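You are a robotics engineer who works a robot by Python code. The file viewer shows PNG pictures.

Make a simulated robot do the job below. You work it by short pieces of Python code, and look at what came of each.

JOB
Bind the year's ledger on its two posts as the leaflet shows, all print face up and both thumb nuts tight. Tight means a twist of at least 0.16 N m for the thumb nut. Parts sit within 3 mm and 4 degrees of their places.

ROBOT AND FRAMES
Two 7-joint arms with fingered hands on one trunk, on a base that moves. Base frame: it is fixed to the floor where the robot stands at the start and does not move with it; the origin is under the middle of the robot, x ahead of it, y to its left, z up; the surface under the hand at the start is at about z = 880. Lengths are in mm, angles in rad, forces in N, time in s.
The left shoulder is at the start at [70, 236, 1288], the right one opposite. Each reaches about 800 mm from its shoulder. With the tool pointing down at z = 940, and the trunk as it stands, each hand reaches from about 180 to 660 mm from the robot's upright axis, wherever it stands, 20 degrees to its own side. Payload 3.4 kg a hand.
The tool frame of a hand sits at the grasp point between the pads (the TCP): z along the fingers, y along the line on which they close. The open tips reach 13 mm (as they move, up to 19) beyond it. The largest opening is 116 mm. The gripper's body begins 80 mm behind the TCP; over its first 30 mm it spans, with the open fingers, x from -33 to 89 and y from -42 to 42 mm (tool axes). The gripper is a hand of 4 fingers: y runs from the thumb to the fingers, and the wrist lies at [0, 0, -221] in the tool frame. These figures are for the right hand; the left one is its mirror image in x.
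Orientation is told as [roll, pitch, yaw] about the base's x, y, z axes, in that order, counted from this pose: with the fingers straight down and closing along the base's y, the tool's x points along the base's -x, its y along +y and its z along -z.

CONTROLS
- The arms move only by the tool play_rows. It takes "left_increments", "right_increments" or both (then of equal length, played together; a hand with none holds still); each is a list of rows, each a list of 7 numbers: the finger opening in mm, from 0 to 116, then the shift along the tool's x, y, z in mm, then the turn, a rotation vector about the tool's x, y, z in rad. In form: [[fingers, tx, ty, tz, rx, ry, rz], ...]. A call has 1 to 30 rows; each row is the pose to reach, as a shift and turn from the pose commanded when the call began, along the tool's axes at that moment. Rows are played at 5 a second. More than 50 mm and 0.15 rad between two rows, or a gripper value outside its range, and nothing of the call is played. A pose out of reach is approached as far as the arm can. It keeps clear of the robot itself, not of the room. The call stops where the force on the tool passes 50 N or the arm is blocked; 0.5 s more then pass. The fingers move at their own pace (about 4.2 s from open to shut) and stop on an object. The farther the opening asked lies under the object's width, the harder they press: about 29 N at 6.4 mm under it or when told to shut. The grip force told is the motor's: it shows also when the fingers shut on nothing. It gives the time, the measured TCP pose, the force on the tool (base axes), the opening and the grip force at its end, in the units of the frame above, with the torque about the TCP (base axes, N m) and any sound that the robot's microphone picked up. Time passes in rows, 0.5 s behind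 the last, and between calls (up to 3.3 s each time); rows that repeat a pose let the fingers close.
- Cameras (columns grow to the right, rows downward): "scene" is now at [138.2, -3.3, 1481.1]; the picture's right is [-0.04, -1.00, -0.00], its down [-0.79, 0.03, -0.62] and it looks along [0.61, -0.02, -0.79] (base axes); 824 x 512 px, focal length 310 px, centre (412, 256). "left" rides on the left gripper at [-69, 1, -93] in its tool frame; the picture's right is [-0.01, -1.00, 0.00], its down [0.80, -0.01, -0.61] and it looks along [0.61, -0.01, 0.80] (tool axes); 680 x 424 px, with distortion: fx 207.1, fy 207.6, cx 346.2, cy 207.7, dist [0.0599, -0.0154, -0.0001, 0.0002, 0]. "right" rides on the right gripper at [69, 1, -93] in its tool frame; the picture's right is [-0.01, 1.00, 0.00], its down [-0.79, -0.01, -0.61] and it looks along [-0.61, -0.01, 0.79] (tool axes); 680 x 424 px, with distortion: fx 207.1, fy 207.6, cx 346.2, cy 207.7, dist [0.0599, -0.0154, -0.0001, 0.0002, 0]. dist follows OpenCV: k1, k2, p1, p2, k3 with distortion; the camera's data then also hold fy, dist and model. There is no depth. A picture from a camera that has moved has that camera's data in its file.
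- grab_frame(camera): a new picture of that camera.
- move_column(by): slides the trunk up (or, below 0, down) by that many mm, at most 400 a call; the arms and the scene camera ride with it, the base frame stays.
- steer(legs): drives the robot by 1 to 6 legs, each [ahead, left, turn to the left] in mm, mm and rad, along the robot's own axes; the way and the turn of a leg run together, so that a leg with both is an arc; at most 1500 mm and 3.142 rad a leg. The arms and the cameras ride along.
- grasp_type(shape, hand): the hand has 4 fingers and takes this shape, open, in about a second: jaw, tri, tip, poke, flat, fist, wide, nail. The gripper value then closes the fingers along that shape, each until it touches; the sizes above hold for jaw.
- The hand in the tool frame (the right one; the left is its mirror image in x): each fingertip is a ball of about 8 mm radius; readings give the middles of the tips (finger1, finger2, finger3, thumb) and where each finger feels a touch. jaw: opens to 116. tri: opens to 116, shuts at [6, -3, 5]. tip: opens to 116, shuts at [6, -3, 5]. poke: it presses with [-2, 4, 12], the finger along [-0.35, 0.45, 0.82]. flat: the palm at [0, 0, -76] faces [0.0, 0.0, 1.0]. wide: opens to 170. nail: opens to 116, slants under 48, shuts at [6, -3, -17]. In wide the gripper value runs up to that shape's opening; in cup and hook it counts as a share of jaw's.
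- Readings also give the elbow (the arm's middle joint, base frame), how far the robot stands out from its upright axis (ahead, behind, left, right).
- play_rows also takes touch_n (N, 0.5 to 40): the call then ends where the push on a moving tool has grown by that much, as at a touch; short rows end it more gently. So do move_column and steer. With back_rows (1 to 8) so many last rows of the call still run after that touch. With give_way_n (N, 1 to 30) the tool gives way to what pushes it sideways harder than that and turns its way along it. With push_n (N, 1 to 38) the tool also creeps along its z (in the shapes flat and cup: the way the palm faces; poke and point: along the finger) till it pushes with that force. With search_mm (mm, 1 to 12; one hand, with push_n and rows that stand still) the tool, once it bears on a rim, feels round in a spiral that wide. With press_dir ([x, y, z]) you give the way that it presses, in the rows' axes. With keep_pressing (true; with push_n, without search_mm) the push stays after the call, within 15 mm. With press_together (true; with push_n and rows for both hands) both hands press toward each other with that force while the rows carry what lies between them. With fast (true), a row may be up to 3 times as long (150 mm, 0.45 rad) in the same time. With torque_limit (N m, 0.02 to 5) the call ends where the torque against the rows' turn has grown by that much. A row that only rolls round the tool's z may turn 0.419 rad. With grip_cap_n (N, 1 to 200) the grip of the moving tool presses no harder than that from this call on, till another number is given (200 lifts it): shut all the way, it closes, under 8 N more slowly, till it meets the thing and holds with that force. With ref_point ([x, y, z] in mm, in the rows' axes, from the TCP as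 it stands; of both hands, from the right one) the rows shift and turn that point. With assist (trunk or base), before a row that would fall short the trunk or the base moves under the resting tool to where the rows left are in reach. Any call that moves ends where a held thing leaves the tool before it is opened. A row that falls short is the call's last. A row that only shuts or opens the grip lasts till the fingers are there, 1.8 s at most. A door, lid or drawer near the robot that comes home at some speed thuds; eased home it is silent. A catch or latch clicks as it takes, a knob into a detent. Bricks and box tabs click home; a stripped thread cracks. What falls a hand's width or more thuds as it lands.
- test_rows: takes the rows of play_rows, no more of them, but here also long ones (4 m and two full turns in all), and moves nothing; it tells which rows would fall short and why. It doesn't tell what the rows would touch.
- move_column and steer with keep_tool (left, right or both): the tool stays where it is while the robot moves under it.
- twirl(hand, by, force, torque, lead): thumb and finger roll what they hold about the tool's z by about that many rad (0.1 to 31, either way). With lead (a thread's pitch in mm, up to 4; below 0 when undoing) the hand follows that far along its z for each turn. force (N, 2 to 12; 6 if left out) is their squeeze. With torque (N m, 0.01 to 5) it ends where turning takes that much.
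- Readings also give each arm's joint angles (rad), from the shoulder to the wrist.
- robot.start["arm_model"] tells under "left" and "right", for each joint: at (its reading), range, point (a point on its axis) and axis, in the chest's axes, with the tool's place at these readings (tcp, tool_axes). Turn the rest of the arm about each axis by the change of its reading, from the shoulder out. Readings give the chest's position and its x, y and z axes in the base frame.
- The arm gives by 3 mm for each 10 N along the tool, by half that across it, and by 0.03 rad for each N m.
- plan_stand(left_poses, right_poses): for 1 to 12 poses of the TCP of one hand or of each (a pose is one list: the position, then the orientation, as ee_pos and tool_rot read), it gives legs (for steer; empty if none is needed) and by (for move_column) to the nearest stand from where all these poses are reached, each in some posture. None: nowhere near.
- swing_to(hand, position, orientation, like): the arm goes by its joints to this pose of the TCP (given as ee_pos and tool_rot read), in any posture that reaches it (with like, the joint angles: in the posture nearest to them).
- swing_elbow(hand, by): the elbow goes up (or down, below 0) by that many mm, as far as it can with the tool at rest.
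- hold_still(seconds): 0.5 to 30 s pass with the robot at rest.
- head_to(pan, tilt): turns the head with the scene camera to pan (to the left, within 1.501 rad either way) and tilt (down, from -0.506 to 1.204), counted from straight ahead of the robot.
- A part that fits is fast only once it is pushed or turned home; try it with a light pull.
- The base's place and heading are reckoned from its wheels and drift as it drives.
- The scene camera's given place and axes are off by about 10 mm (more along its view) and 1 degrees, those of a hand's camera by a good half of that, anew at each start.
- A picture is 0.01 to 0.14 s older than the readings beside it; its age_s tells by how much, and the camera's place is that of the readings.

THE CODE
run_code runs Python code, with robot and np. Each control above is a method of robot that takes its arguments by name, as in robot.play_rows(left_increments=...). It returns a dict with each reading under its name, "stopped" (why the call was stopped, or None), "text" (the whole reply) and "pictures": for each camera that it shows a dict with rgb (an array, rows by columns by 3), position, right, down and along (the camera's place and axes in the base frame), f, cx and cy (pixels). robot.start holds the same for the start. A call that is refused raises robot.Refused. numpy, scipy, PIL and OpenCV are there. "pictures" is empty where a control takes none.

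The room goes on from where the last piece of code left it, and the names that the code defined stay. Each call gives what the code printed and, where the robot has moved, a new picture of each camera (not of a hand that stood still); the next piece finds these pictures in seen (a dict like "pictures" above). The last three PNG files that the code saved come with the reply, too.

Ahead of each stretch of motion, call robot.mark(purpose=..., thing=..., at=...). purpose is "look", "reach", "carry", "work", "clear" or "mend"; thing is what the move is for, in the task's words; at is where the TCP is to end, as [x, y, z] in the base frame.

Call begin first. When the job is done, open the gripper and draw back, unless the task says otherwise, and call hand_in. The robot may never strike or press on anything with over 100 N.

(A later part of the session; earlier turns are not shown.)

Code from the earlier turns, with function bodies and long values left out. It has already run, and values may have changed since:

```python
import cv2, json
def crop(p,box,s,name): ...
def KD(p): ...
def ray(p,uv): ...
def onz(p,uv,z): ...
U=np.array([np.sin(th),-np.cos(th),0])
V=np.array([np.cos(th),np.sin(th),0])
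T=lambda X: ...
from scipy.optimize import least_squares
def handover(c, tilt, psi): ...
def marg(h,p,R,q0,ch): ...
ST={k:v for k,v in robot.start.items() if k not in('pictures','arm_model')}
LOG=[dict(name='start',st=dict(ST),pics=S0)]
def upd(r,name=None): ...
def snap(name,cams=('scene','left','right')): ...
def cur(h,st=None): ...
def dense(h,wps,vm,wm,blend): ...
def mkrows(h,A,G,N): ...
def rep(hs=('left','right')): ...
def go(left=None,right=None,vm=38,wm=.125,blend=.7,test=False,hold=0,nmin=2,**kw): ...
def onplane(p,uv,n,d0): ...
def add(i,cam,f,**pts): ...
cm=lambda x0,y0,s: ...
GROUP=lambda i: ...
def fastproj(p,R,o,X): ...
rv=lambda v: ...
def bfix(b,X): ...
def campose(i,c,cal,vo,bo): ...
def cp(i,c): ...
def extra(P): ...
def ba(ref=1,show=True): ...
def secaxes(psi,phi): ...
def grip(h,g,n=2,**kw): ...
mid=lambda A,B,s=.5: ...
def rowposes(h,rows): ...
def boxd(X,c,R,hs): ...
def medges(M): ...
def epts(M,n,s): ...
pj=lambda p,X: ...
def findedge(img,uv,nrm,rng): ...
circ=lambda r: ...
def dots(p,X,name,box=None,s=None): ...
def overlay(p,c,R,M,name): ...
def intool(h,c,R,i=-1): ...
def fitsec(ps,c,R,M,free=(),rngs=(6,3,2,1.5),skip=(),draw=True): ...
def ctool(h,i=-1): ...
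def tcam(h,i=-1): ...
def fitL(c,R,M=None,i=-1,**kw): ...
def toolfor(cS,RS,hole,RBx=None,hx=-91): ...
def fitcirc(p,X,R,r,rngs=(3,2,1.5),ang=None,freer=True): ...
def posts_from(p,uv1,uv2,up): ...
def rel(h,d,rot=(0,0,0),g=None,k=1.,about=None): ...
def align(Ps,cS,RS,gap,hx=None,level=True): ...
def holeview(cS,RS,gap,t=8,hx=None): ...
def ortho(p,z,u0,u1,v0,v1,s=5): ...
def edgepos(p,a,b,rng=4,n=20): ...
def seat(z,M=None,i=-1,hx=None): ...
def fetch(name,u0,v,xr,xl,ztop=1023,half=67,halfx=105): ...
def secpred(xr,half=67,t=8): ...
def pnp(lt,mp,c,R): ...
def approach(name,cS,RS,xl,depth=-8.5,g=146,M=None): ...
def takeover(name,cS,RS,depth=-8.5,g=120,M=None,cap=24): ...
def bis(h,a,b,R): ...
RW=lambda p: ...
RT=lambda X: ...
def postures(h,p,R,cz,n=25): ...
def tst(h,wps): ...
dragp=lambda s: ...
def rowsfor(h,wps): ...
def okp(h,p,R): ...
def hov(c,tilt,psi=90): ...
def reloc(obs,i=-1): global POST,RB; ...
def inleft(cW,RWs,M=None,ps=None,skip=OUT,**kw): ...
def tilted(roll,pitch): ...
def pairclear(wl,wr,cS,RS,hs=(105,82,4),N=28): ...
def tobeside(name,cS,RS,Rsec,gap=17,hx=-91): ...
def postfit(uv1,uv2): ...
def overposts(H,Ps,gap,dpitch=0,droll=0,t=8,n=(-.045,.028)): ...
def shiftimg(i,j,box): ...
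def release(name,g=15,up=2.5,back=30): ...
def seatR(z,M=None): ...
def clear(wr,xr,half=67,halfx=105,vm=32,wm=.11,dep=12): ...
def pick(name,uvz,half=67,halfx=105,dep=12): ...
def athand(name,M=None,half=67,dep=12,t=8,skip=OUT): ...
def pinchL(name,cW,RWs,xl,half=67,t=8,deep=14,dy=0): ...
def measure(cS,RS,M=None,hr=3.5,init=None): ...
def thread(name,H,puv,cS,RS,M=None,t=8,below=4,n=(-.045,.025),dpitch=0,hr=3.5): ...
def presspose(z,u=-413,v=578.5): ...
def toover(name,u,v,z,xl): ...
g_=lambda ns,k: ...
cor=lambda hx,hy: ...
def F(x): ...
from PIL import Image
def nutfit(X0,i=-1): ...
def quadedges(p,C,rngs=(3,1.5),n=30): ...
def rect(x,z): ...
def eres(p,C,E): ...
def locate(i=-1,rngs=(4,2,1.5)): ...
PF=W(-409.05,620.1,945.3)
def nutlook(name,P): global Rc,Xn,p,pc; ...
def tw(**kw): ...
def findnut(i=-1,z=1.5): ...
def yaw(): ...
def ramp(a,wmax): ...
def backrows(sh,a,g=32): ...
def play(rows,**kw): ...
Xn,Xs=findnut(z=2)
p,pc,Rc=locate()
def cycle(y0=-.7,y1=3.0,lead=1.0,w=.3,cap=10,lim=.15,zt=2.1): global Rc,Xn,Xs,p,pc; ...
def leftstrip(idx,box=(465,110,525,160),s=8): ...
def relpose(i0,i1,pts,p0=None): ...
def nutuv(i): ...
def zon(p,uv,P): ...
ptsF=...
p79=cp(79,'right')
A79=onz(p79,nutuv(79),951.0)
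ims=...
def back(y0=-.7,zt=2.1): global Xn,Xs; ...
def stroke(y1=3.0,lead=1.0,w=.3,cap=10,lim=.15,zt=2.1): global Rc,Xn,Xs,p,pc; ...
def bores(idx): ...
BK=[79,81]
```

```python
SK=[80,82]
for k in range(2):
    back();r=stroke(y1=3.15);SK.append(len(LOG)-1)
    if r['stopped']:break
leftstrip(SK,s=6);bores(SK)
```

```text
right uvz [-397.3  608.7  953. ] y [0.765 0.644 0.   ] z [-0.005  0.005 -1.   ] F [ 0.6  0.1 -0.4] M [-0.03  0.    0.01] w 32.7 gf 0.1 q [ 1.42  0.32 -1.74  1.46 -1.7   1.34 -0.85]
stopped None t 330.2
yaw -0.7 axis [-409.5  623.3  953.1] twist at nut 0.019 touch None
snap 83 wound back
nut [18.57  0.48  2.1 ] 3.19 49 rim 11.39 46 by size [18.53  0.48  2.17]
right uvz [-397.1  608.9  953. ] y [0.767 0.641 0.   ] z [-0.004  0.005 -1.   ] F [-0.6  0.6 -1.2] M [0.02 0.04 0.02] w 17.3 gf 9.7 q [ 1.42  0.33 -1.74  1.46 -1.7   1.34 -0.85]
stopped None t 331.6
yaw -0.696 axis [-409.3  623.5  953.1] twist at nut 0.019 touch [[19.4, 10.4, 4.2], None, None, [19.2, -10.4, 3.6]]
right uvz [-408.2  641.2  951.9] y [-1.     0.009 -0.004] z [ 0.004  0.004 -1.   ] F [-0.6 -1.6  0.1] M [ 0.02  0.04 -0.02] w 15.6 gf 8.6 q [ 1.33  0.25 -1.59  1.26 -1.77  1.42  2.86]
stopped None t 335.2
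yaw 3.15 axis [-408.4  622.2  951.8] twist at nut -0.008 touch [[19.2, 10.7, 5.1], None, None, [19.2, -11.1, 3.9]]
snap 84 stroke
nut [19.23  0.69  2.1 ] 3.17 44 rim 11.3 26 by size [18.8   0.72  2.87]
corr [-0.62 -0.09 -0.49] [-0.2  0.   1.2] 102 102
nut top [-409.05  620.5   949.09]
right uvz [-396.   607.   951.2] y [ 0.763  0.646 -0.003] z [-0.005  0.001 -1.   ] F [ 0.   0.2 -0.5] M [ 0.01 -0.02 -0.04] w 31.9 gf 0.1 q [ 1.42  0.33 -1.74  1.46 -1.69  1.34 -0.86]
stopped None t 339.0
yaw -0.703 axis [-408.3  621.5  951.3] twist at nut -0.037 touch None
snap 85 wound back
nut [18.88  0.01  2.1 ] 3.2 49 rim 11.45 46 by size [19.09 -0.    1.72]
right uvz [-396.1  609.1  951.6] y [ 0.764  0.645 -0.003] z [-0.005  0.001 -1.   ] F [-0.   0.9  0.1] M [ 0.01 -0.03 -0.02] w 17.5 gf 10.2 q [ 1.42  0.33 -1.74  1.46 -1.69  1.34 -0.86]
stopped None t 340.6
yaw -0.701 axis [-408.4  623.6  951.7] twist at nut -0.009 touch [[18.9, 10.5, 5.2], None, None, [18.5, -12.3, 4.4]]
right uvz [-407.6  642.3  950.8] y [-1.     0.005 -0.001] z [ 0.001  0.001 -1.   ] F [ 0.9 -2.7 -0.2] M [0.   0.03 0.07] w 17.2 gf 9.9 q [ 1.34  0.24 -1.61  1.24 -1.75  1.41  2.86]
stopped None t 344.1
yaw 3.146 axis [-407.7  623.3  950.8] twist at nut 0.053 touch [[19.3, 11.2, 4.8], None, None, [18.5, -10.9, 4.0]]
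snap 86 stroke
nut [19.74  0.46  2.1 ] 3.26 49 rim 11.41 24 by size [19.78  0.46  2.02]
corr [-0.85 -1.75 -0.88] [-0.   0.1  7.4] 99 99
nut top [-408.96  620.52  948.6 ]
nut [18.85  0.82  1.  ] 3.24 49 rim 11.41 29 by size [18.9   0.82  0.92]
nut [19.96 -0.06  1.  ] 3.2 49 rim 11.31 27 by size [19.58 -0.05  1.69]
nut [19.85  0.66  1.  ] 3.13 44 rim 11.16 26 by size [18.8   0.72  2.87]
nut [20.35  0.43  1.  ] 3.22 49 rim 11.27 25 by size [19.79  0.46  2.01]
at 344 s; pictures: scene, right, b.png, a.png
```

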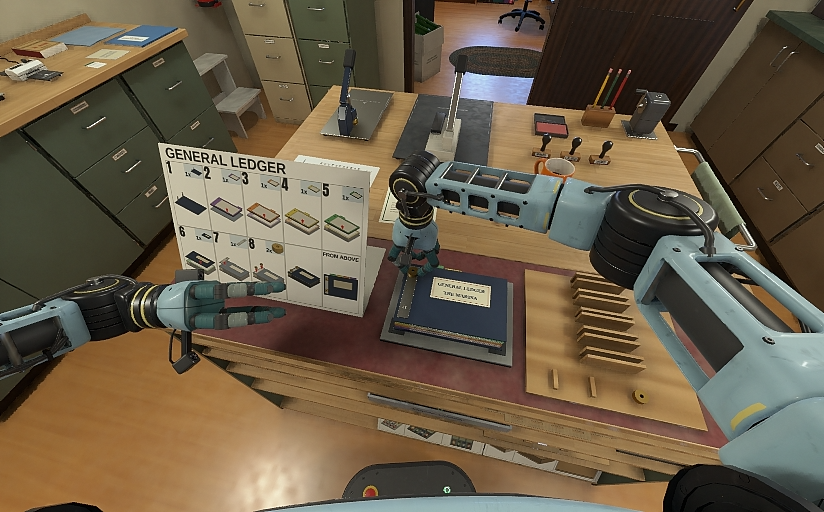

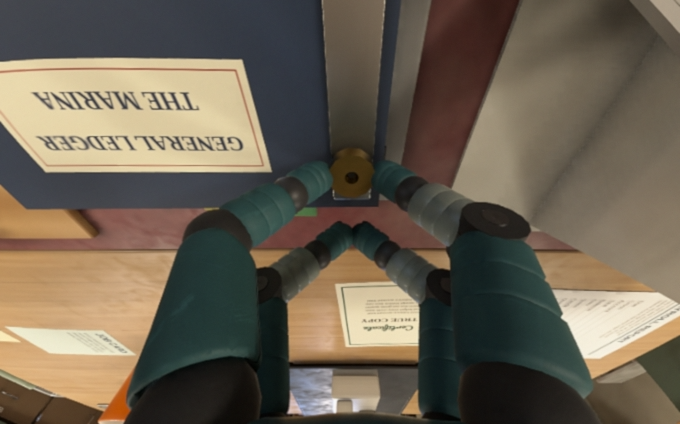

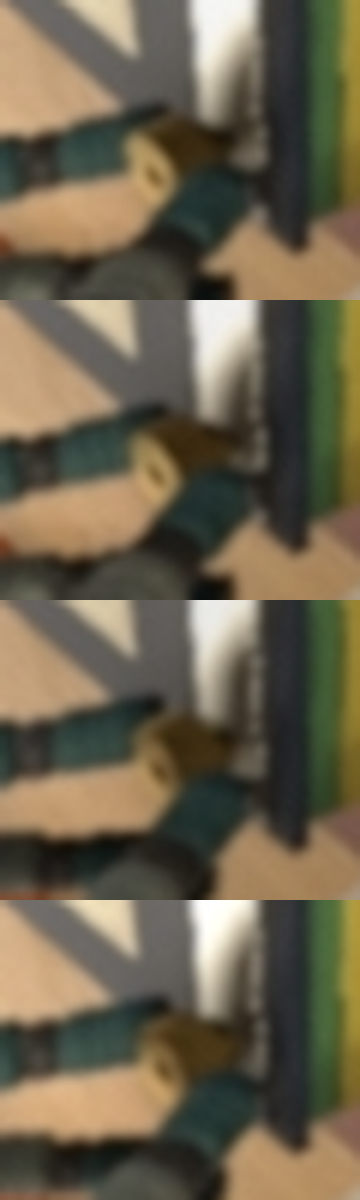

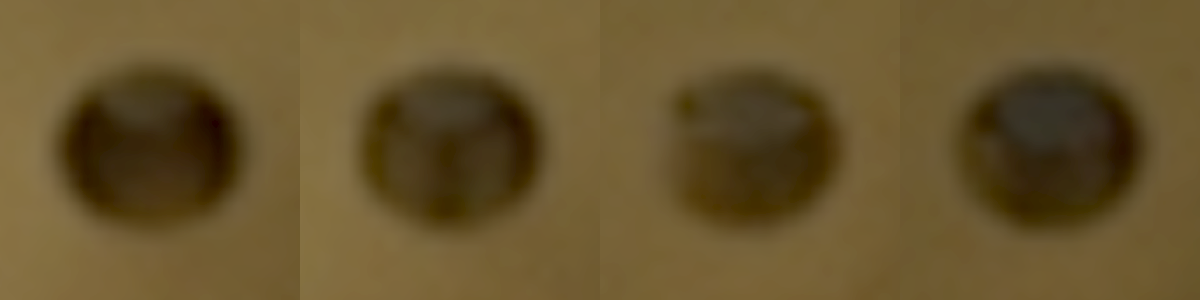

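```python
for k in range(2):
    back();r=stroke(y1=3.15);SK.append(len(LOG)-1)
    if r['stopped']:break
bores(SK[-4:])
```

```text
right uvz [-396.5  609.8  951.2] y [0.765 0.644 0.001] z [-0.002  0.004 -1.   ] F [ 0.8  0.  -0.1] M [-0.   -0.03  0.  ] w 31.5 gf 0.1 q [ 1.43  0.32 -1.74  1.46 -1.69  1.34 -0.86]
stopped None t 347.9
yaw -0.7 axis [-408.8  624.4  951.3] twist at nut 0.012 touch None
snap 87 wound back
nut [23.86 12.96  2.1 ] 2.94 18 rim 11.65 10 by size [24.85 12.62  0.16]
Traceback (most recent call last):
  File "code124", line 2, in <module>
    back();r=stroke(y1=3.15);SK.append(len(LOG)-1)
             ~~~~~~^^^^^^^^^
  File "code122", line 8, in stroke
    assert abs(Xs[0]-19)<3.5 and abs(Xs[1])<3.5 and abs(Xs[2]-zt)<3.5
           ^^^^^^^^^^^^^^^^^^^^^^^^^^^^^^^^^^^^^^^^^^^^^^^^^^^^^^^^^^
AssertionError
at 348 s; pictures: scene, right
```

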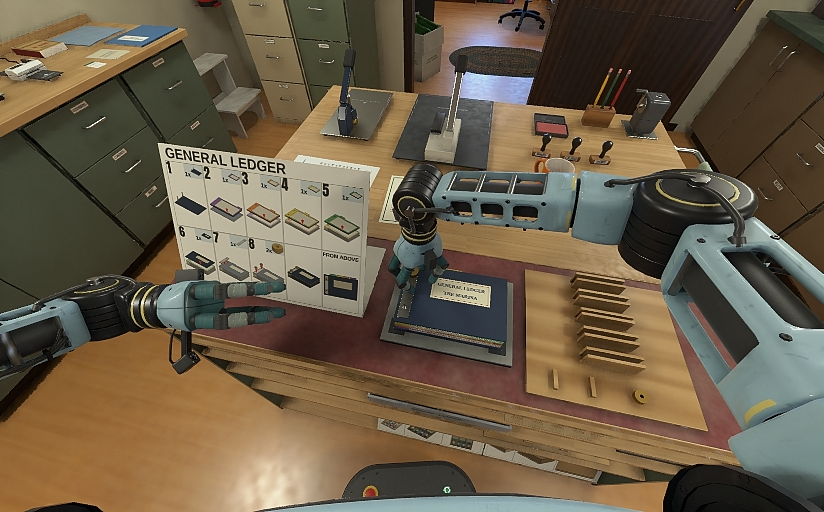

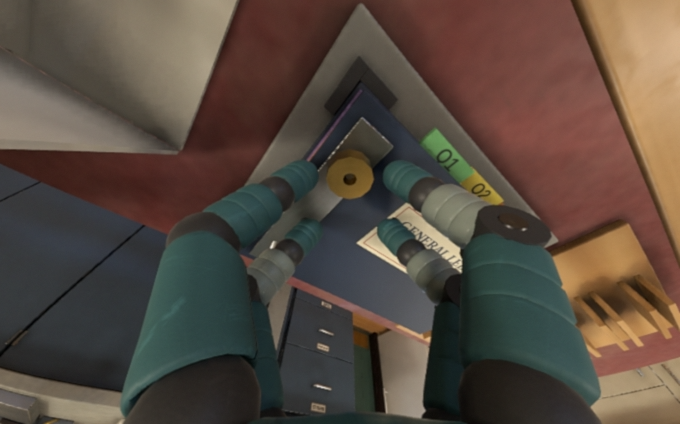

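```python
def findnut(i=-1,z=1.5):
    tc=tcam('right',i);I=tc['rgb'].astype(np.float32);yel=I[...,0]-I[...,2]
    yy,xx=np.mgrid[-18:19,-18:19];rr_=np.hypot(xx,yy/.88);K=((rr_>8)&(rr_<17)).astype(np.float32);K/=K.sum();K2=(rr_<5.5).astype(np.float32);K-=.6*K2/K2.sum()
    sc=cv2.filter2D(yel,-1,K)[160:205,325:378];y,x=np.unravel_index(sc.argmax(),sc.shape);X=onplane(tc,(325+x+.5,160+y+.5),np.array([0,0,1.]),z)
    f=fitcirc(tc,X,np.eye(3),3.2,rngs=(2,1.5,1.2));g=fitcirc(tc,f[0],np.eye(3),11.4,rngs=(2,1.2,1))
    Xs=tc['position']+(f[0]-tc['position'])*11.4/g[1]
    print('nut',f[0].round(2),round(f[1],2),f[2],'rim',round(g[1],2),g[2],'by size',Xs.round(2));return f[0],Xs
Xn,Xs=findnut(z=2.1)
r=stroke(y1=3.15);SK.append(len(LOG)-1)
if not r['stopped']:
    back();r=stroke(y1=3.15);SK.append(len(LOG)-1)
bores(SK[-4:])
```

```text
nut [18.94 -0.39  2.1 ] 3.2 49 rim 11.38 40 by size [18.86 -0.39  2.25]
right uvz [-397.   609.9  950.9] y [0.766 0.643 0.001] z [-0.003  0.005 -1.   ] F [-1.9  0.7  0.4] M [ 0.01  0.02 -0.01] w 17.5 gf 4.4 q [ 1.43  0.32 -1.74  1.45 -1.69  1.34 -0.86]
stopped None t 349.9
yaw -0.699 axis [-409.2  624.5  951. ] twist at nut -0.029 touch [[18.5, 11.3, 4.9], None, None, [17.7, -11.5, 5.3]]
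right uvz [-408.4  641.4  949.3] y [-1.     0.008  0.   ] z [ 0.  0. -1.] F [-0.6 -1.5 -0.2] M [ 0.02 -0.05  0.03] w 17.2 gf 9.8 q [ 1.33  0.24 -1.59  1.24 -1.77  1.42  2.86]
stopped None t 353.4
yaw 3.149 axis [-408.6  622.4  949.3] twist at nut 0.042 touch [[18.8, 10.9, 5.5], None, None, [18.6, -12.1, 4.1]]
snap 88 stroke
nut [19.02 -0.11  2.1 ] 3.28 47 rim 11.45 23 by size [19.23 -0.12  1.72]
corr [ 0.71 -0.64 -0.35] [-0.1 -0.4  4.5] 99 99
nut top [-408.92  620.27  948.39]
right uvz [-397.6  609.1  951.7] y [0.764 0.646 0.001] z [-0.001  0.003 -1.   ] F [ 0.3  0.3 -1.2] M [-0.01 -0.01  0.02] w 32.3 gf 0.0 q [ 1.42  0.32 -1.74  1.45 -1.7   1.34 -0.86]
stopped None t 357.1
yaw -0.702 axis [-409.8  623.6  951.8] twist at nut 0.029 touch None
snap 89 wound back
nut [18.85 -0.51  2.1 ] 3.2 49 rim 11.34 44 by size [18.57 -0.5   2.59]
right uvz [-396.6  608.2  949.4] y [0.765 0.644 0.002] z [-0.001  0.004 -1.   ] F [ 0.2 -0.6  0.2] M [-0.   -0.03  0.01] w 19.3 gf 10.1 q [ 1.42  0.32 -1.74  1.46 -1.7   1.34 -0.85]
stopped None t 358.5
yaw -0.7 axis [-408.8  622.7  949.5] twist at nut 0.007 touch [[18.9, 11.7, 3.1], None, None, [18.9, -12.5, 3.9]]
right uvz [-408.2  641.6  948.7] y [-1.     0.006  0.002] z [-0.002  0.001 -1.   ] F [ 2.3 -1.2 -0.3] M [ 0.01 -0.03  0.05] w 19.3 gf 10.1 q [ 1.34  0.24 -1.61  1.24 -1.75  1.41  2.86]
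stopped None t 362.0
yaw 3.147 axis [-408.3  622.6  948.7] twist at nut 0.007 touch [[18.4, 11.1, 4.3], None, None, [15.7, -11.7, 4.7]]
snap 90 stroke
nut [19.01  0.04  2.1 ] 3.31 49 rim 11.42 24 by size [19.09  0.04  1.97]
corr [-0.18 -1.59 -0.5 ] [-0.1 -0.   5.2] 97 97
nut top [-408.96  620.47  947.41]
nut [5.95 2.09 1.  ] 3.21 20 rim 12.03 10 by size [ 9.28  1.86 -3.61]
nut [20.35  0.43  1.  ] 3.22 49 rim 11.27 25 by size [19.79  0.46  2.01]
nut [19.64 -0.14  1.  ] 3.24 47 rim 11.32 23 by size [19.31 -0.12  1.59]
nut [19.63  0.01  1.  ] 3.26 49 rim 11.28 25 by size [19.09  0.04  1.97]
at 362 s; pictures: scene, right, a.png
```

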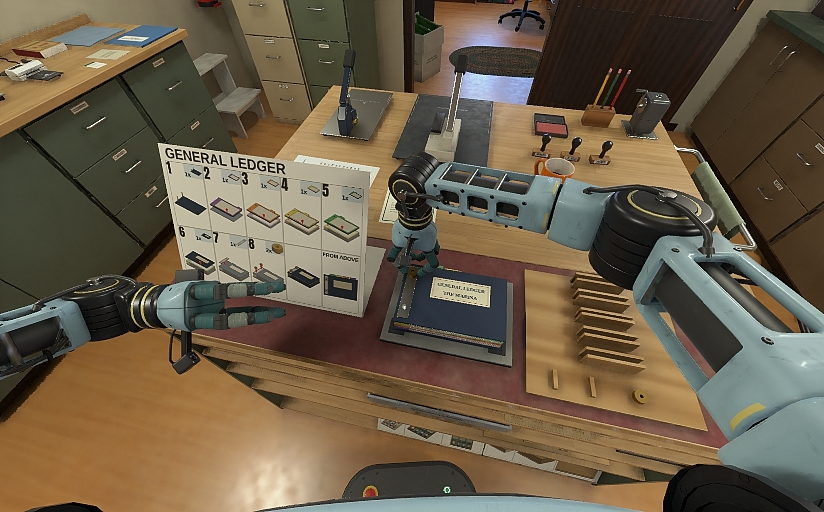

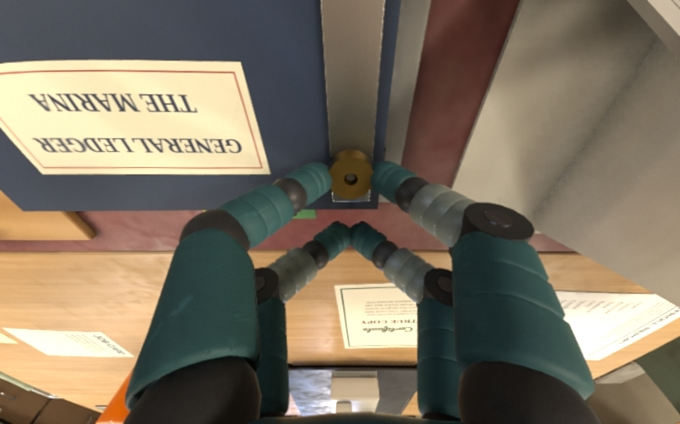

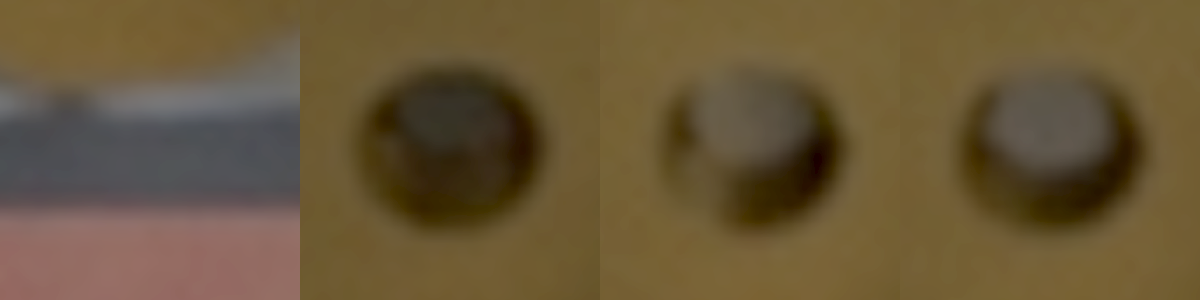

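```python
def findnut(i=-1,z=1.5):
    tc=tcam('right',i);I=tc['rgb'].astype(np.float32);yel=np.minimum(I[...,0],I[...,1]*1.3)-I[...,2]*1.6
    yy,xx=np.mgrid[-18:19,-18:19];rr_=np.hypot(xx,yy/.88);K=((rr_>8)&(rr_<17)).astype(np.float32);K/=K.sum();K2=(rr_<5.5).astype(np.float32);K-=.4*K2/K2.sum()
    sc=cv2.filter2D(np.clip(yel,0,None),-1,K)[168:192,335:368];y,x=np.unravel_index(sc.argmax(),sc.shape);X=onplane(tc,(335+x+.5,168+y+.5),np.array([0,0,1.]),z)
    f=fitcirc(tc,X,np.eye(3),3.2,rngs=(2.5,1.5,1.2));g=fitcirc(tc,f[0],np.eye(3),11.4,rngs=(2,1.2,1))
    Xs=tc['position']+(g[0]-tc['position'])*11.4/g[1]
    print('nut',f[0].round(2),round(f[1],2),f[2],'rim',g[0].round(2),round(g[1],2),g[2],'by size',Xs.round(2));return f[0],Xs
back()
print(ST['right_fingertips'])
assert abs(Xs[0]-19)<3 and abs(Xs[1])<3 and abs(Xs[2]-2)<3
sh=[float(.8*(Xs[0]-19)),float(.8*Xs[1]),float(.7*(Xs[2]-2.1))]
play([[12,*sh,0,0,0]]*3,grip_cap_n=17)
r=play([[12,0,0,float(t/6.283),0,0,float(t)] for t in ramp(3.15-yaw(),.145)],torque_limit=.13)
snap('seating');Xn,Xs=findnut(z=2.1);SK.append(len(LOG)-1);print(ST['right_fingertips'])
crop(cp(-1,'right'),(280,120,425,240),6,'/tmp/b.png');bores(SK[-3:])
```

```text
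right uvz [-395.8  609.4  950. ] y [0.764 0.646 0.003] z [ 0.001  0.003 -1.   ] F [-0.8  0.2  0.1] M [-0.02  0.01 -0.02] w 31.2 gf 0.1 q [ 1.43  0.32 -1.75  1.45 -1.69  1.33 -0.86]
stopped None t 365.8
yaw -0.702 axis [-408.1  623.9  950. ] twist at nut -0.029 touch None
snap 91 wound back
nut [19.23 -0.34  2.1 ] 3.26 49 rim [19.06 -0.2   2.1 ] 11.39 44 by size [19.01 -0.2   2.18]
[[18.9, 24.2, 4.2], [-18.6, 23.1, 5.8], [-18.5, -23.8, 3.5], [18.8, -24.1, 4.6]]
right uvz [-395.9  609.3  950. ] y [0.766 0.643 0.002] z [ 0.     0.003 -1.   ] F [ 0.  -0.9  0.4] M [0.   0.02 0.03] w 15.9 gf 7.5 q [ 1.43  0.32 -1.75  1.45 -1.69  1.34 -0.85]
stopped None t 367.7
yaw -0.698 axis [-408.1  623.9  950. ] twist at nut 0.019 touch [[18.7, 11.8, 5.0], None, None, [19.1, -12.3, 5.6]]
right uvz [-408.5  641.4  948.2] y [-1.    -0.001 -0.002] z [ 0.002  0.    -1.   ] F [ 0.6 -0.3  0.4] M [0.05 0.01 0.12] w 15.7 gf 16.0 q [ 1.33  0.24 -1.6   1.24 -1.77  1.42  2.85]
stopped stopped in row 29 (right hand): the torque grew by the amount asked; the commanded pose is now the measured one t 374.4
yaw 3.14 axis [-408.5  622.4  948.2] twist at nut 0.109 touch [[17.8, 11.8, 4.1], None, None, [18.0, -11.6, 4.4]]
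snap 92 seating
nut [19.38 -0.02  2.1 ] 3.33 46 rim [19.2  -0.07  2.1 ] 11.38 27 by size [19.12 -0.06  2.24]
[[18.6, 16.1, 3.5], [-18.8, 7.1, 1.0], [-19.6, -4.4, 0.8], [18.1, -15.2, 4.4]]
nut [19.64 -0.14  1.  ] 3.24 47 rim [19.5  -0.07  1.  ] 11.32 23 by size [19.16 -0.06  1.59]
nut [19.63  0.01  1.  ] 3.26 49 rim [19.52 -0.    1.  ] 11.28 25 by size [18.97  0.02  1.97]
nut [20.   -0.05  1.  ] 3.29 46 rim [19.82 -0.09  1.  ] 11.24 27 by size [19.12 -0.06  2.24]
at 374 s; pictures: scene, right, b.png, a.png
```

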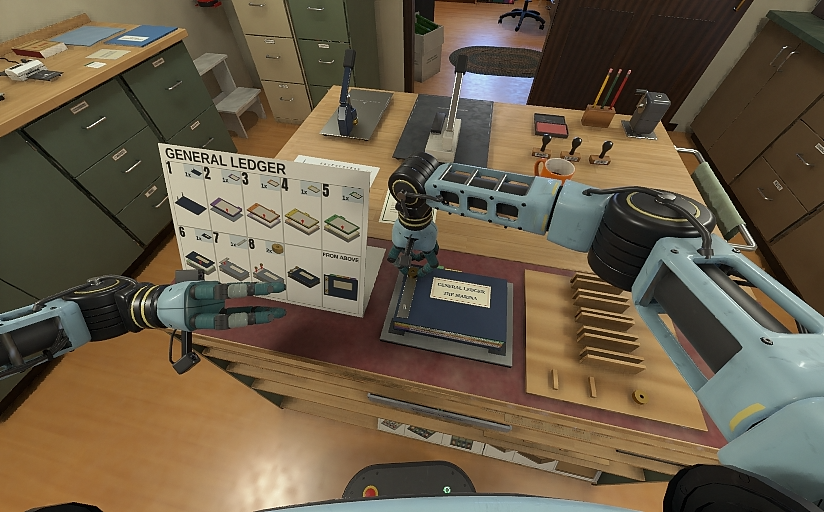

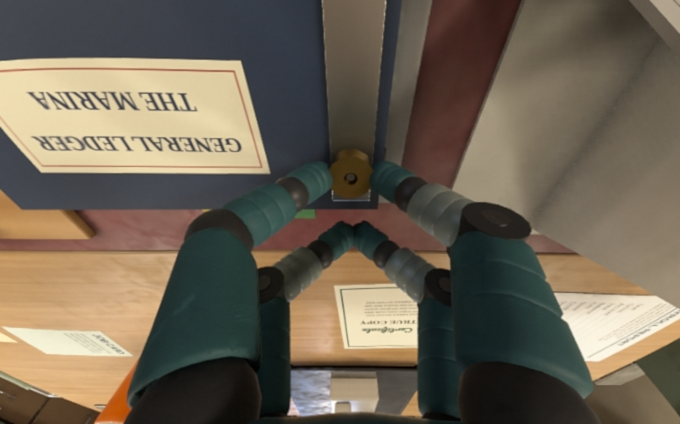

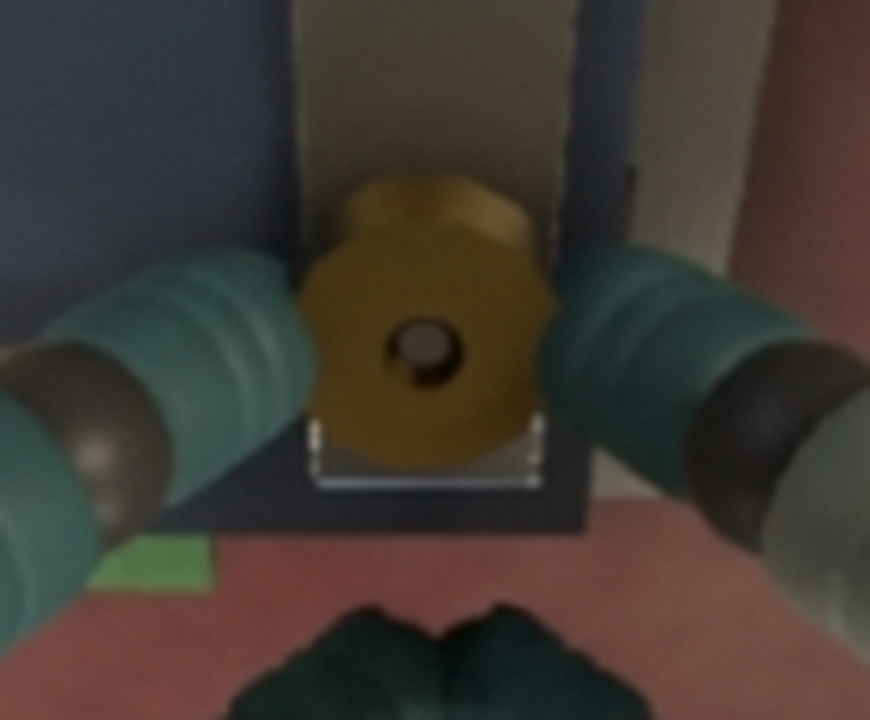

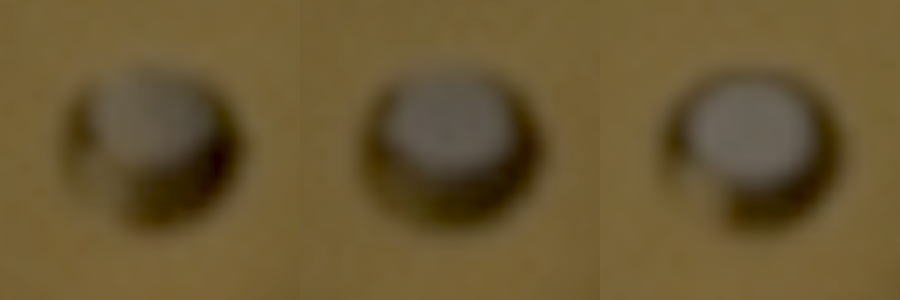

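```python
back(y0=1.3)
assert abs(Xs[0]-19)<3 and abs(Xs[1])<3 and abs(Xs[2]-2)<3
sh=[float(.8*(Xs[0]-19)),float(.8*Xs[1]),float(.7*(Xs[2]-2.1))]
play([[11,*sh,0,0,0]]*4,grip_cap_n=20)
snap('pre tighten',('right',));i0=len(LOG)-1
r=play([[11,0,0,float(t/6.283),0,0,float(t)] for t in ramp(1.6,.06)],torque_limit=.24)
snap('tightened');Xn,Xs=findnut(z=2.1);SK.append(len(LOG)-1);print(ST['right_fingertips'])
def topview(i,P,z,half=24,s=14):
    p=cp(i,'right');X,_=findnut(i,2.1);pc,Rc=ctool('right',i);C=pc+Rc@X
    g=(np.arange(2*half*s)-half*s)/s;uu,vv=np.meshgrid(g,-g);uv=pj(p,C+uu.reshape(-1,1)*U+vv.reshape(-1,1)*V).astype(np.float32)-.5
    a=cv2.remap(p['rgb'],uv[:,0].reshape(uu.shape),uv[:,1].reshape(uu.shape),cv2.INTER_CUBIC);return (255*(a/255.)**.7).astype(np.uint8)
Image.fromarray(np.hstack([topview(i,PF,0,half=17) for i in (i0-1,i0,-1)])).save('/tmp/a.png')
```

```text
right uvz [-427.9  615.4  948.1] y [ 0.264 -0.964 -0.002] z [-0.001  0.002 -1.   ] F [0.  0.2 1.4] M [-0.   -0.03 -0.04] w 31.7 gf 0.1 q [ 1.37  0.2  -1.67  1.29 -1.73  1.38  1.1 ]
stopped None t 377.2
yaw 1.303 axis [-409.6  620.4  948.1] twist at nut -0.044 touch [[17.4, 26.0, 14.0], None, None, None]
snap 93 wound back
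nut [19.99  0.39  2.1 ] 2.99 32 rim [20.22  0.36  2.1 ] 11.52 40 by size [20.72  0.33  1.2 ]
right uvz [-426.5  617.6  948.2] y [ 0.26  -0.966 -0.001] z [-0.001  0.001 -1.   ] F [-0.1 -0.8  0.2] M [-0.02  0.   -0.04] w 20.6 gf 20.2 q [ 1.37  0.21 -1.67  1.3  -1.73  1.38  1.1 ]
stopped None t 378.2
yaw 1.308 axis [-408.2  622.6  948.2] twist at nut -0.027 touch [[19.5, 11.6, 3.2], None, None, [17.7, -12.2, 2.8]]
snap 94 pre tighten
right uvz [-413.7  641.3  949.9] y [-0.972 -0.235  0.001] z [-0.001 -0.    -1.   ] F [-2.1  1.3 -0.4] M [0.02 0.   0.07] w 19.3 gf 20.0 q [ 1.33  0.23 -1.59  1.23 -1.77  1.42  2.61]
stopped None t 387.3
yaw 2.904 axis [-409.2  622.8  949.9] twist at nut 0.103 touch [[19.2, 12.4, 3.9], None, None, [18.8, -11.5, 2.6]]
snap 95 tightened
nut [21.43  0.47  2.1 ] 3.29 49 rim [21.22  0.42  2.1 ] 11.33 29 by size [20.95  0.43  2.61]
[[18.6, 15.5, 3.1], [-18.7, 5.4, -1.5], [-19.3, -5.8, -0.8], [18.0, -16.6, 2.6]]
nut [19.99  0.39  2.1 ] 2.99 32 rim [20.22  0.36  2.1 ] 11.52 40 by size [20.72  0.33  1.2 ]
nut [17.59  0.38  2.1 ] 2.99 32 rim [17.74  0.32  2.1 ] 11.63 37 by size [18.76  0.27  0.35]
nut [21.43  0.47  2.1 ] 3.29 49 rim [21.22  0.42  2.1 ] 11.33 29 by size [20.95  0.43  2.61]
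at 387 s; pictures: scene, right, a.png
```

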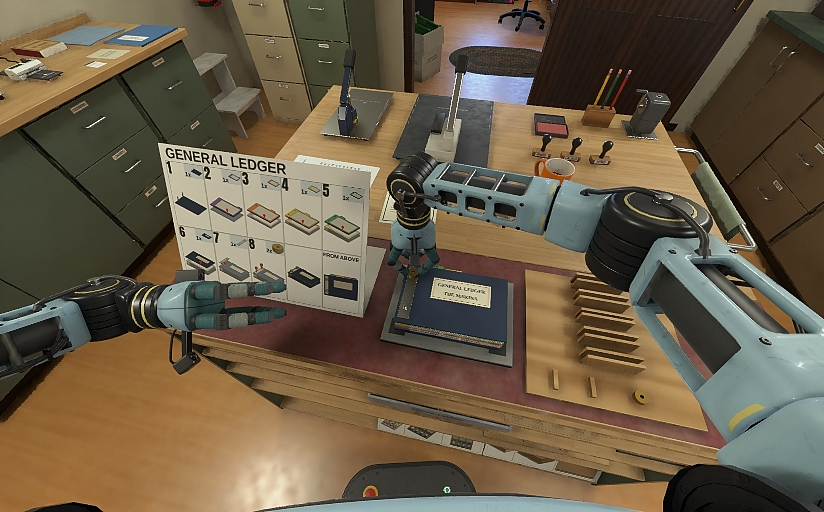

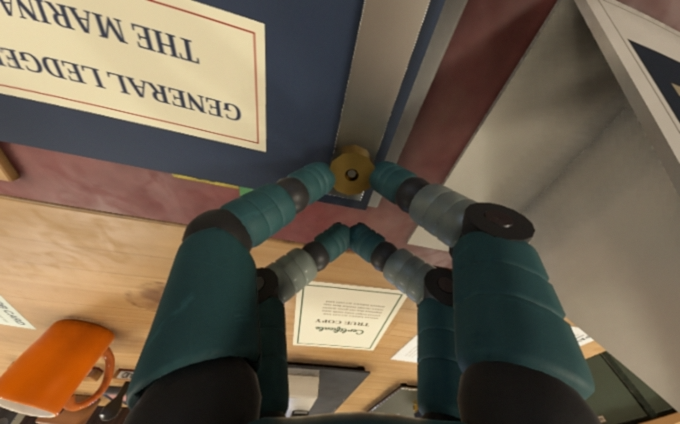

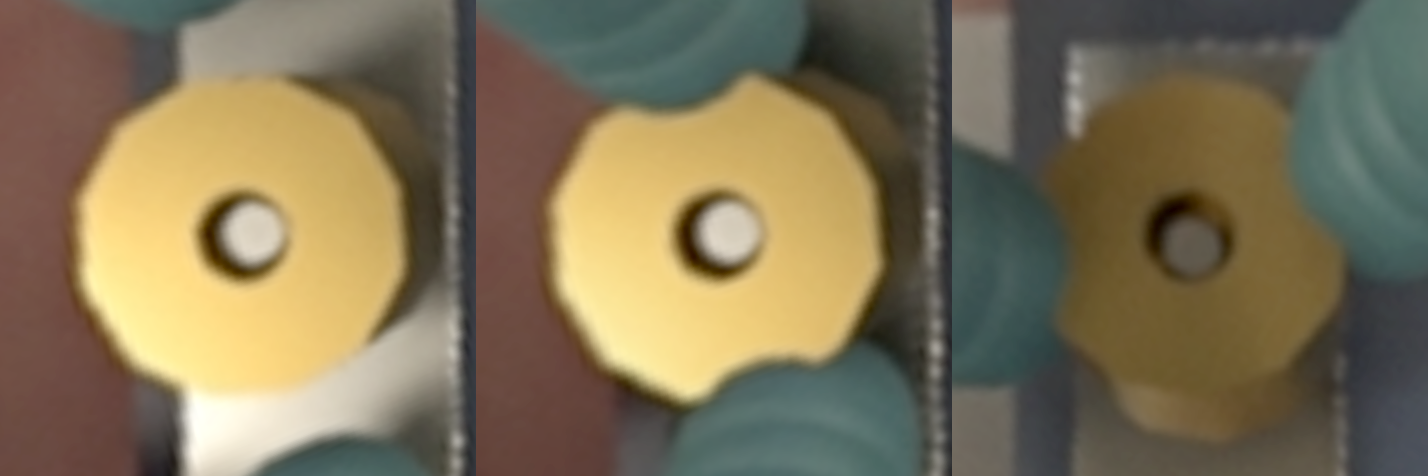

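```python
from scipy.ndimage import map_coordinates
def polyfit12(i,z=2.1,img=None):
    tc=tcam('right',i);I=(tc['rgb'] if img is None else img).astype(float);pc,Rc=ctool('right',i)
    import io,contextlib
    with contextlib.redirect_stdout(io.StringIO()): X,_=findnut(i,z)
    a=np.linspace(0,2*np.pi,240,endpoint=False);D=lambda a:np.c_[np.cos(a),np.sin(a),0*a]
    if LOG[i]['st']['right_width']<26: a=a[np.abs(np.sin(a))<.78]
    uv=pj(tc,X+11.4*D(a));t=pj(tc,X+11.4*D(a+.01))-uv;nr=np.c_[-t[:,1],t[:,0]]/np.linalg.norm(t,axis=1)[:,None];q,ok=findedge(I*2,uv,nr,2)
    Pq=np.array([onplane(tc,u,np.array([0,0,1.]),z) for u in q[ok]])-X;r=np.hypot(Pq[:,0],Pq[:,1]);b=np.arctan2(Pq[:,1],Pq[:,0])
    A=np.c_[np.ones_like(b),np.cos(b),np.sin(b),np.cos(2*b),np.sin(2*b),np.cos(12*b),np.sin(12*b)]
    s=least_squares(lambda x:A@x-r,[11.4,0,0,0,0,0,0],loss='cauchy',f_scale=.1).x
    ph=np.degrees(np.arctan2(s[6],s[5])/12);x=T(Rc[:,0]);yw=np.degrees(np.arctan2(x[0],x[1]))
    tc2=dict(tc);tc2['rgb']=I*2
    f=fitcirc(tc2,X+[.7,0,0],np.eye(3),2.1,rngs=(1.2,1,1))
    print(i,'yaw',round(yw,1),'facet phase in tool',round(ph%30,1),'in room',round((ph+yw)%30,1),'amp',round(np.hypot(s[5],s[6]),2),'tip offset',(f[0]-X)[:2].round(2),'r',round(f[1],2),'depth',round((f[0]-X)[0]*(93+z)/(69-X[0]),2))
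for i in (87,88,89,90,91,92,93,94,95): polyfit12(i)
bores([90,92,93,95])
p,pc,Rc=locate();print(T(pc+Rc@Xs));p,pc,Rc=locate(92);print(T(pc+Rc@findnut(92,2.1)[1]))
print(r['text'])
```

```text
87 yaw -40.1 facet phase in tool 29.9 in room 19.8 amp 0.15 tip offset [ 1.64 -0.02] r 1.75 depth 3.11
88 yaw -179.5 facet phase in tool 18.3 in room 18.9 amp 0.19 tip offset [1.4  0.03] r 1.91 depth 2.67
89 yaw -40.2 facet phase in tool 29.5 in room 19.3 amp 0.14 tip offset [1.43 0.05] r 1.83 depth 2.7
90 yaw -179.7 facet phase in tool 20.8 in room 21.1 amp 0.15 tip offset [1.25 0.05] r 2.0 depth 2.38
91 yaw -40.3 facet phase in tool 0.9 in room 20.7 amp 0.14 tip offset [ 1.18 -0.02] r 2.04 depth 2.26
92 yaw 179.9 facet phase in tool 13.6 in room 13.5 amp 0.16 tip offset [0.61 0.03] r 1.84 depth 1.16
93 yaw 74.7 facet phase in tool 27.8 in room 12.5 amp 0.13 tip offset [ 1.03 -0.08] r 1.99 depth 2.0
94 yaw 74.7 facet phase in tool 27.3 in room 12.1 amp 0.15 tip offset [ 1.02 -0.16] r 1.98 depth 1.89
95 yaw 166.2 facet phase in tool 8.8 in room 25.1 amp 0.17 tip offset [0.46 0.04] r 1.87 depth 0.93
nut [19.63  0.01  1.  ] 3.26 49 rim [19.52 -0.    1.  ] 11.28 25 by size [18.97  0.02  1.97]
nut [20.   -0.05  1.  ] 3.29 46 rim [19.82 -0.09  1.  ] 11.24 27 by size [19.12 -0.06  2.24]
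nut [20.6   0.36  1.  ] 2.96 32 rim [20.83  0.32  1.  ] 11.37 40 by size [20.72  0.33  1.2 ]
nut [22.02  0.44  1.  ] 3.25 49 rim [21.82  0.38  1.  ] 11.19 29 by size [20.95  0.43  2.61]
corr [-2.05 -2.22  0.88] [-0.  -0.1  2.7] 59 60
[-409.265  619.857  948.352]
corr [ 0.03 -0.59  0.27] [-0.1  0.4  2. ] 95 96
nut [19.38 -0.02  2.1 ] 3.33 46 rim [19.2  -0.07  2.1 ] 11.38 27 by size [19.12 -0.06  2.24]
[-408.834  620.699  946.86 ]
time: 387.3
left_ee_pos: [554.9, 447.6, 1100.2]
left_tool_rot: [1.572, 0.614, -3.135]
left_ft_force: [-0.3, 0.9, 0.4]
left_wrist_torque: [-0.03, -0.03, 0.01]
left_width: 23.7
left_grip_force: 0.1
left_shape: jaw
left_fingertips: [[-18.8, 19.3, 4.6], [18.6, 20.3, 5.2], [19.2, -19.7, 5.3], [-18.1, -19.8, 4.4]]
left_joint angles: [0.986, 1.492, -1.578, 1.944, -0.002, 1.117, 0.363]
left_elbow: [313.1, 770.2, 1261.9]
right_ee_pos: [724.0, 241.2, 949.9]
right_tool_rot: [0.001, 0.0, -0.014]
right_ft_force: [1.8, 1.7, -0.4]
right_wrist_torque: [0.0, -0.02, 0.07]
right_width: 19.3
right_grip_force: 20.0
right_shape: tip
right_fingertips: [[18.6, 15.5, 3.1], [-18.7, 5.4, -1.5], [-19.3, -5.8, -0.8], [18.0, -16.6, 2.6]]
right_touch: [[19.2, 12.4, 3.9], -, -, [18.8, -11.5, 2.6]]
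right_joint angles: [1.33, 0.23, -1.592, 1.232, -1.772, 1.415, 2.609]
right_elbow: [544.1, -1.7, 1221.8]
right joints allow a turn about the tool's z of: [0.349, -5.585]
trunk travel left (down, up): [-796.0, 144.0]
robot x, y, heading: [202.8, 267.8, 0.011]
stands out: [568.0, 263.0, 570.0, 333.0]
chest position: [208.1, 268.9, 1289.2]
chest axes: [[1.0, 0.0062, -0.003], [-0.0062, 1.0, -0.0019], [0.003, 0.0019, 1.0]]
head pan, tilt: [-0.037, 0.906]
at 387 s; pictures: a.png
```

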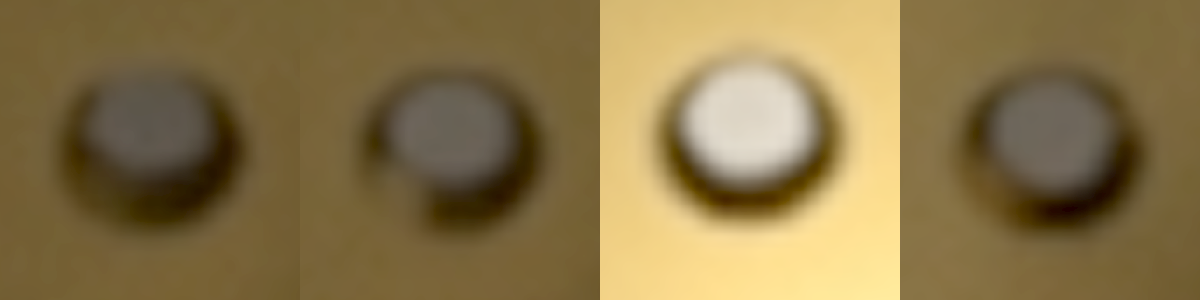

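```python
play([[30,0,0,0,0,0,0]]+backrows([1.7,.3,1.2],np.radians(130.1)-yaw(),g=30)[1:],fast=True)
snap('wound back',('right',));Xn,Xs=findnut(z=1.);polyfit12(len(LOG)-1,1.)
assert abs(Xs[0]-19)<3 and abs(Xs[1])<3 and abs(Xs[2]-1)<3
sh=[float(.6*(Xs[0]-18.8)),float(.6*Xs[1]),float(.6*(Xs[2]-.7))]
play([[0,*sh,0,0,0]]*4,grip_cap_n=200);print(ST['right_fingertips'])
snap('full grip',('right',));Xn,Xs=findnut(z=1.);polyfit12(len(LOG)-1,1.)
crop(cp(-1,'right'),(280,120,425,240),6,'/tmp/b.png')
```

```text
right uvz [-422.7  633.5  946.4] y [-0.641 -0.768 -0.003] z [ 0.004  0.    -1.   ] F [-0.3  0.5  0.7] M [ 0.01 -0.01 -0.01] w 30.0 gf 0.2 q [ 1.34  0.2  -1.62  1.23 -1.75  1.41  2.  ]
stopped None t 389.5
yaw 2.266 axis [-408.1  621.3  946.5] twist at nut -0.014 touch [[22.9, 24.4, 14.1], None, None, None]
snap 96 wound back
nut [17.69  0.07  1.  ] 3.31 49 rim [17.47  0.11  1.  ] 11.37 39 by size [17.34  0.12  1.22]
96 yaw 129.8 facet phase in tool 14.4 in room 24.2 amp 0.18 tip offset [ 0.54 -0.02] r 1.9 depth 0.99
right uvz [-421.2  633.1  948. ] y [-0.641 -0.768 -0.003] z [ 0.004  0.    -1.   ] F [1.1 1.4 0.2] M [0.01 0.   0.03] w 13.0 gf 16.3 q [ 1.34  0.2  -1.62  1.22 -1.75  1.41  2.  ]
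stopped None t 392.7
yaw 2.266 axis [-406.6  621.   948.1] twist at nut -0.004 touch [[17.8, 11.5, 3.1], None, None, [17.9, -10.7, 3.5]]
[[19.6, 17.1, 2.6], [-18.5, 6.4, 3.5], [-19.2, -2.7, 4.3], [17.8, -15.7, 3.4]]
snap 97 full grip
nut [17.95  0.85  1.  ] 3.31 46 rim [17.74  0.82  1.  ] 11.46 34 by size [18.02  0.8   0.51]
97 yaw 129.9 facet phase in tool 14.2 in room 24.1 amp 0.15 tip offset [ 0.58 -0.04] r 1.94 depth 1.07
at 393 s; pictures: scene, right, b.png
```

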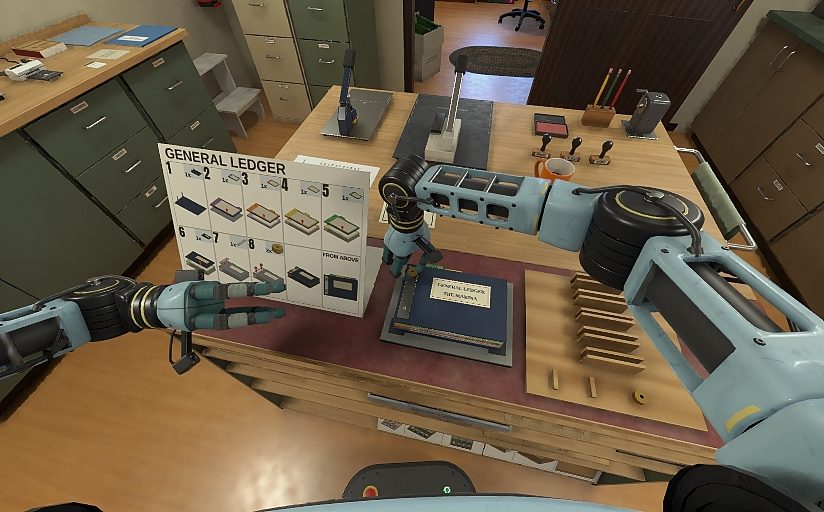

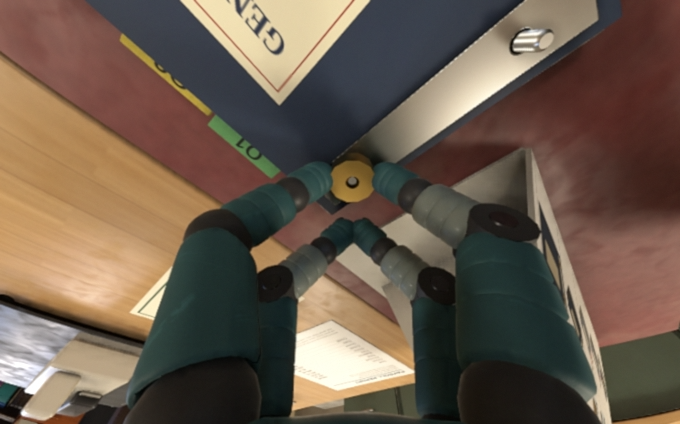

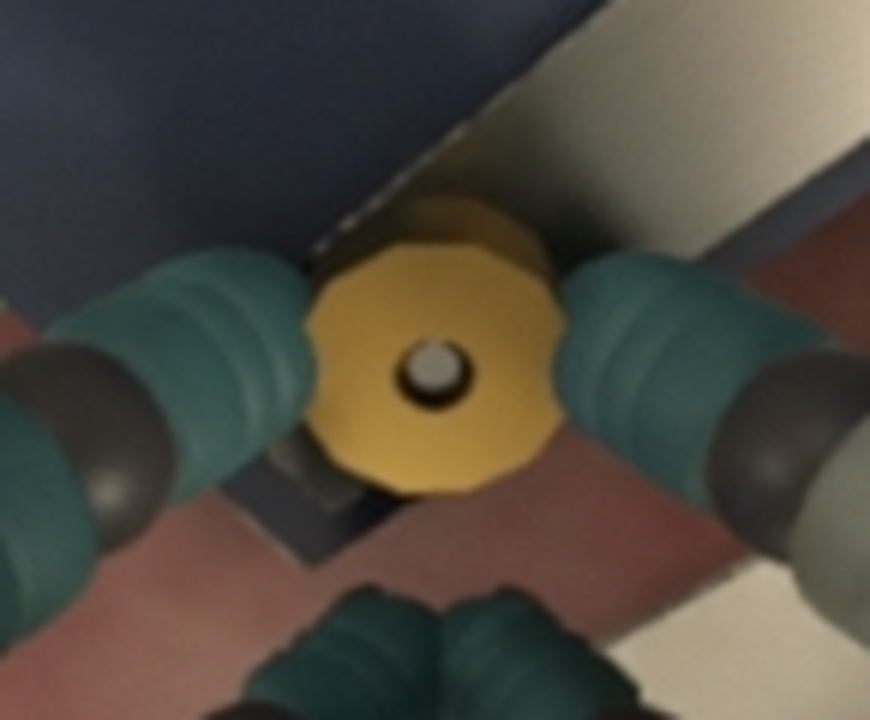

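```python
def step(a,g=0,lim=.3,n=3,**kw):
    r=play([[g,0,0,0,0,0,float(a*(k+1)/n)] for k in range(n)],torque_limit=lim,**kw);print(ST['right_fingertips'])
    snap('step',('right',));findnut(z=1.);polyfit12(len(LOG)-1,1.);return r
r=step(.2)
crop(cp(-1,'right'),(280,120,425,240),6,'/tmp/b.png')
```

```text
right uvz [-417.7  636.5  948. ] y [-0.777 -0.63  -0.004] z [ 0.001  0.005 -1.   ] F [3.1 0.5 0.7] M [-0.02 -0.    0.22] w 13.0 gf 26.4 q [ 1.34  0.21 -1.61  1.23 -1.76  1.41  2.19]
stopped None t 394.0
yaw 2.46 axis [-405.8  621.8  947.9] twist at nut 0.169 touch [[17.5, 11.7, 2.8], None, None, [18.0, -10.9, 2.0]]
[[19.6, 17.1, 2.6], [-19.1, 5.7, 4.0], [-19.2, -2.7, 4.3], [17.9, -15.6, 3.2]]
snap 98 step
nut [17.07  1.23  1.  ] 2.98 32 rim [17.31  1.13  1.  ] 11.5 37 by size [17.77  1.1   0.23]
98 yaw 141.0 facet phase in tool 4.2 in room 25.2 amp 0.14 tip offset [ 1.06 -0.09] r 1.94 depth 1.91
at 394 s; pictures: scene, right, b.png
```

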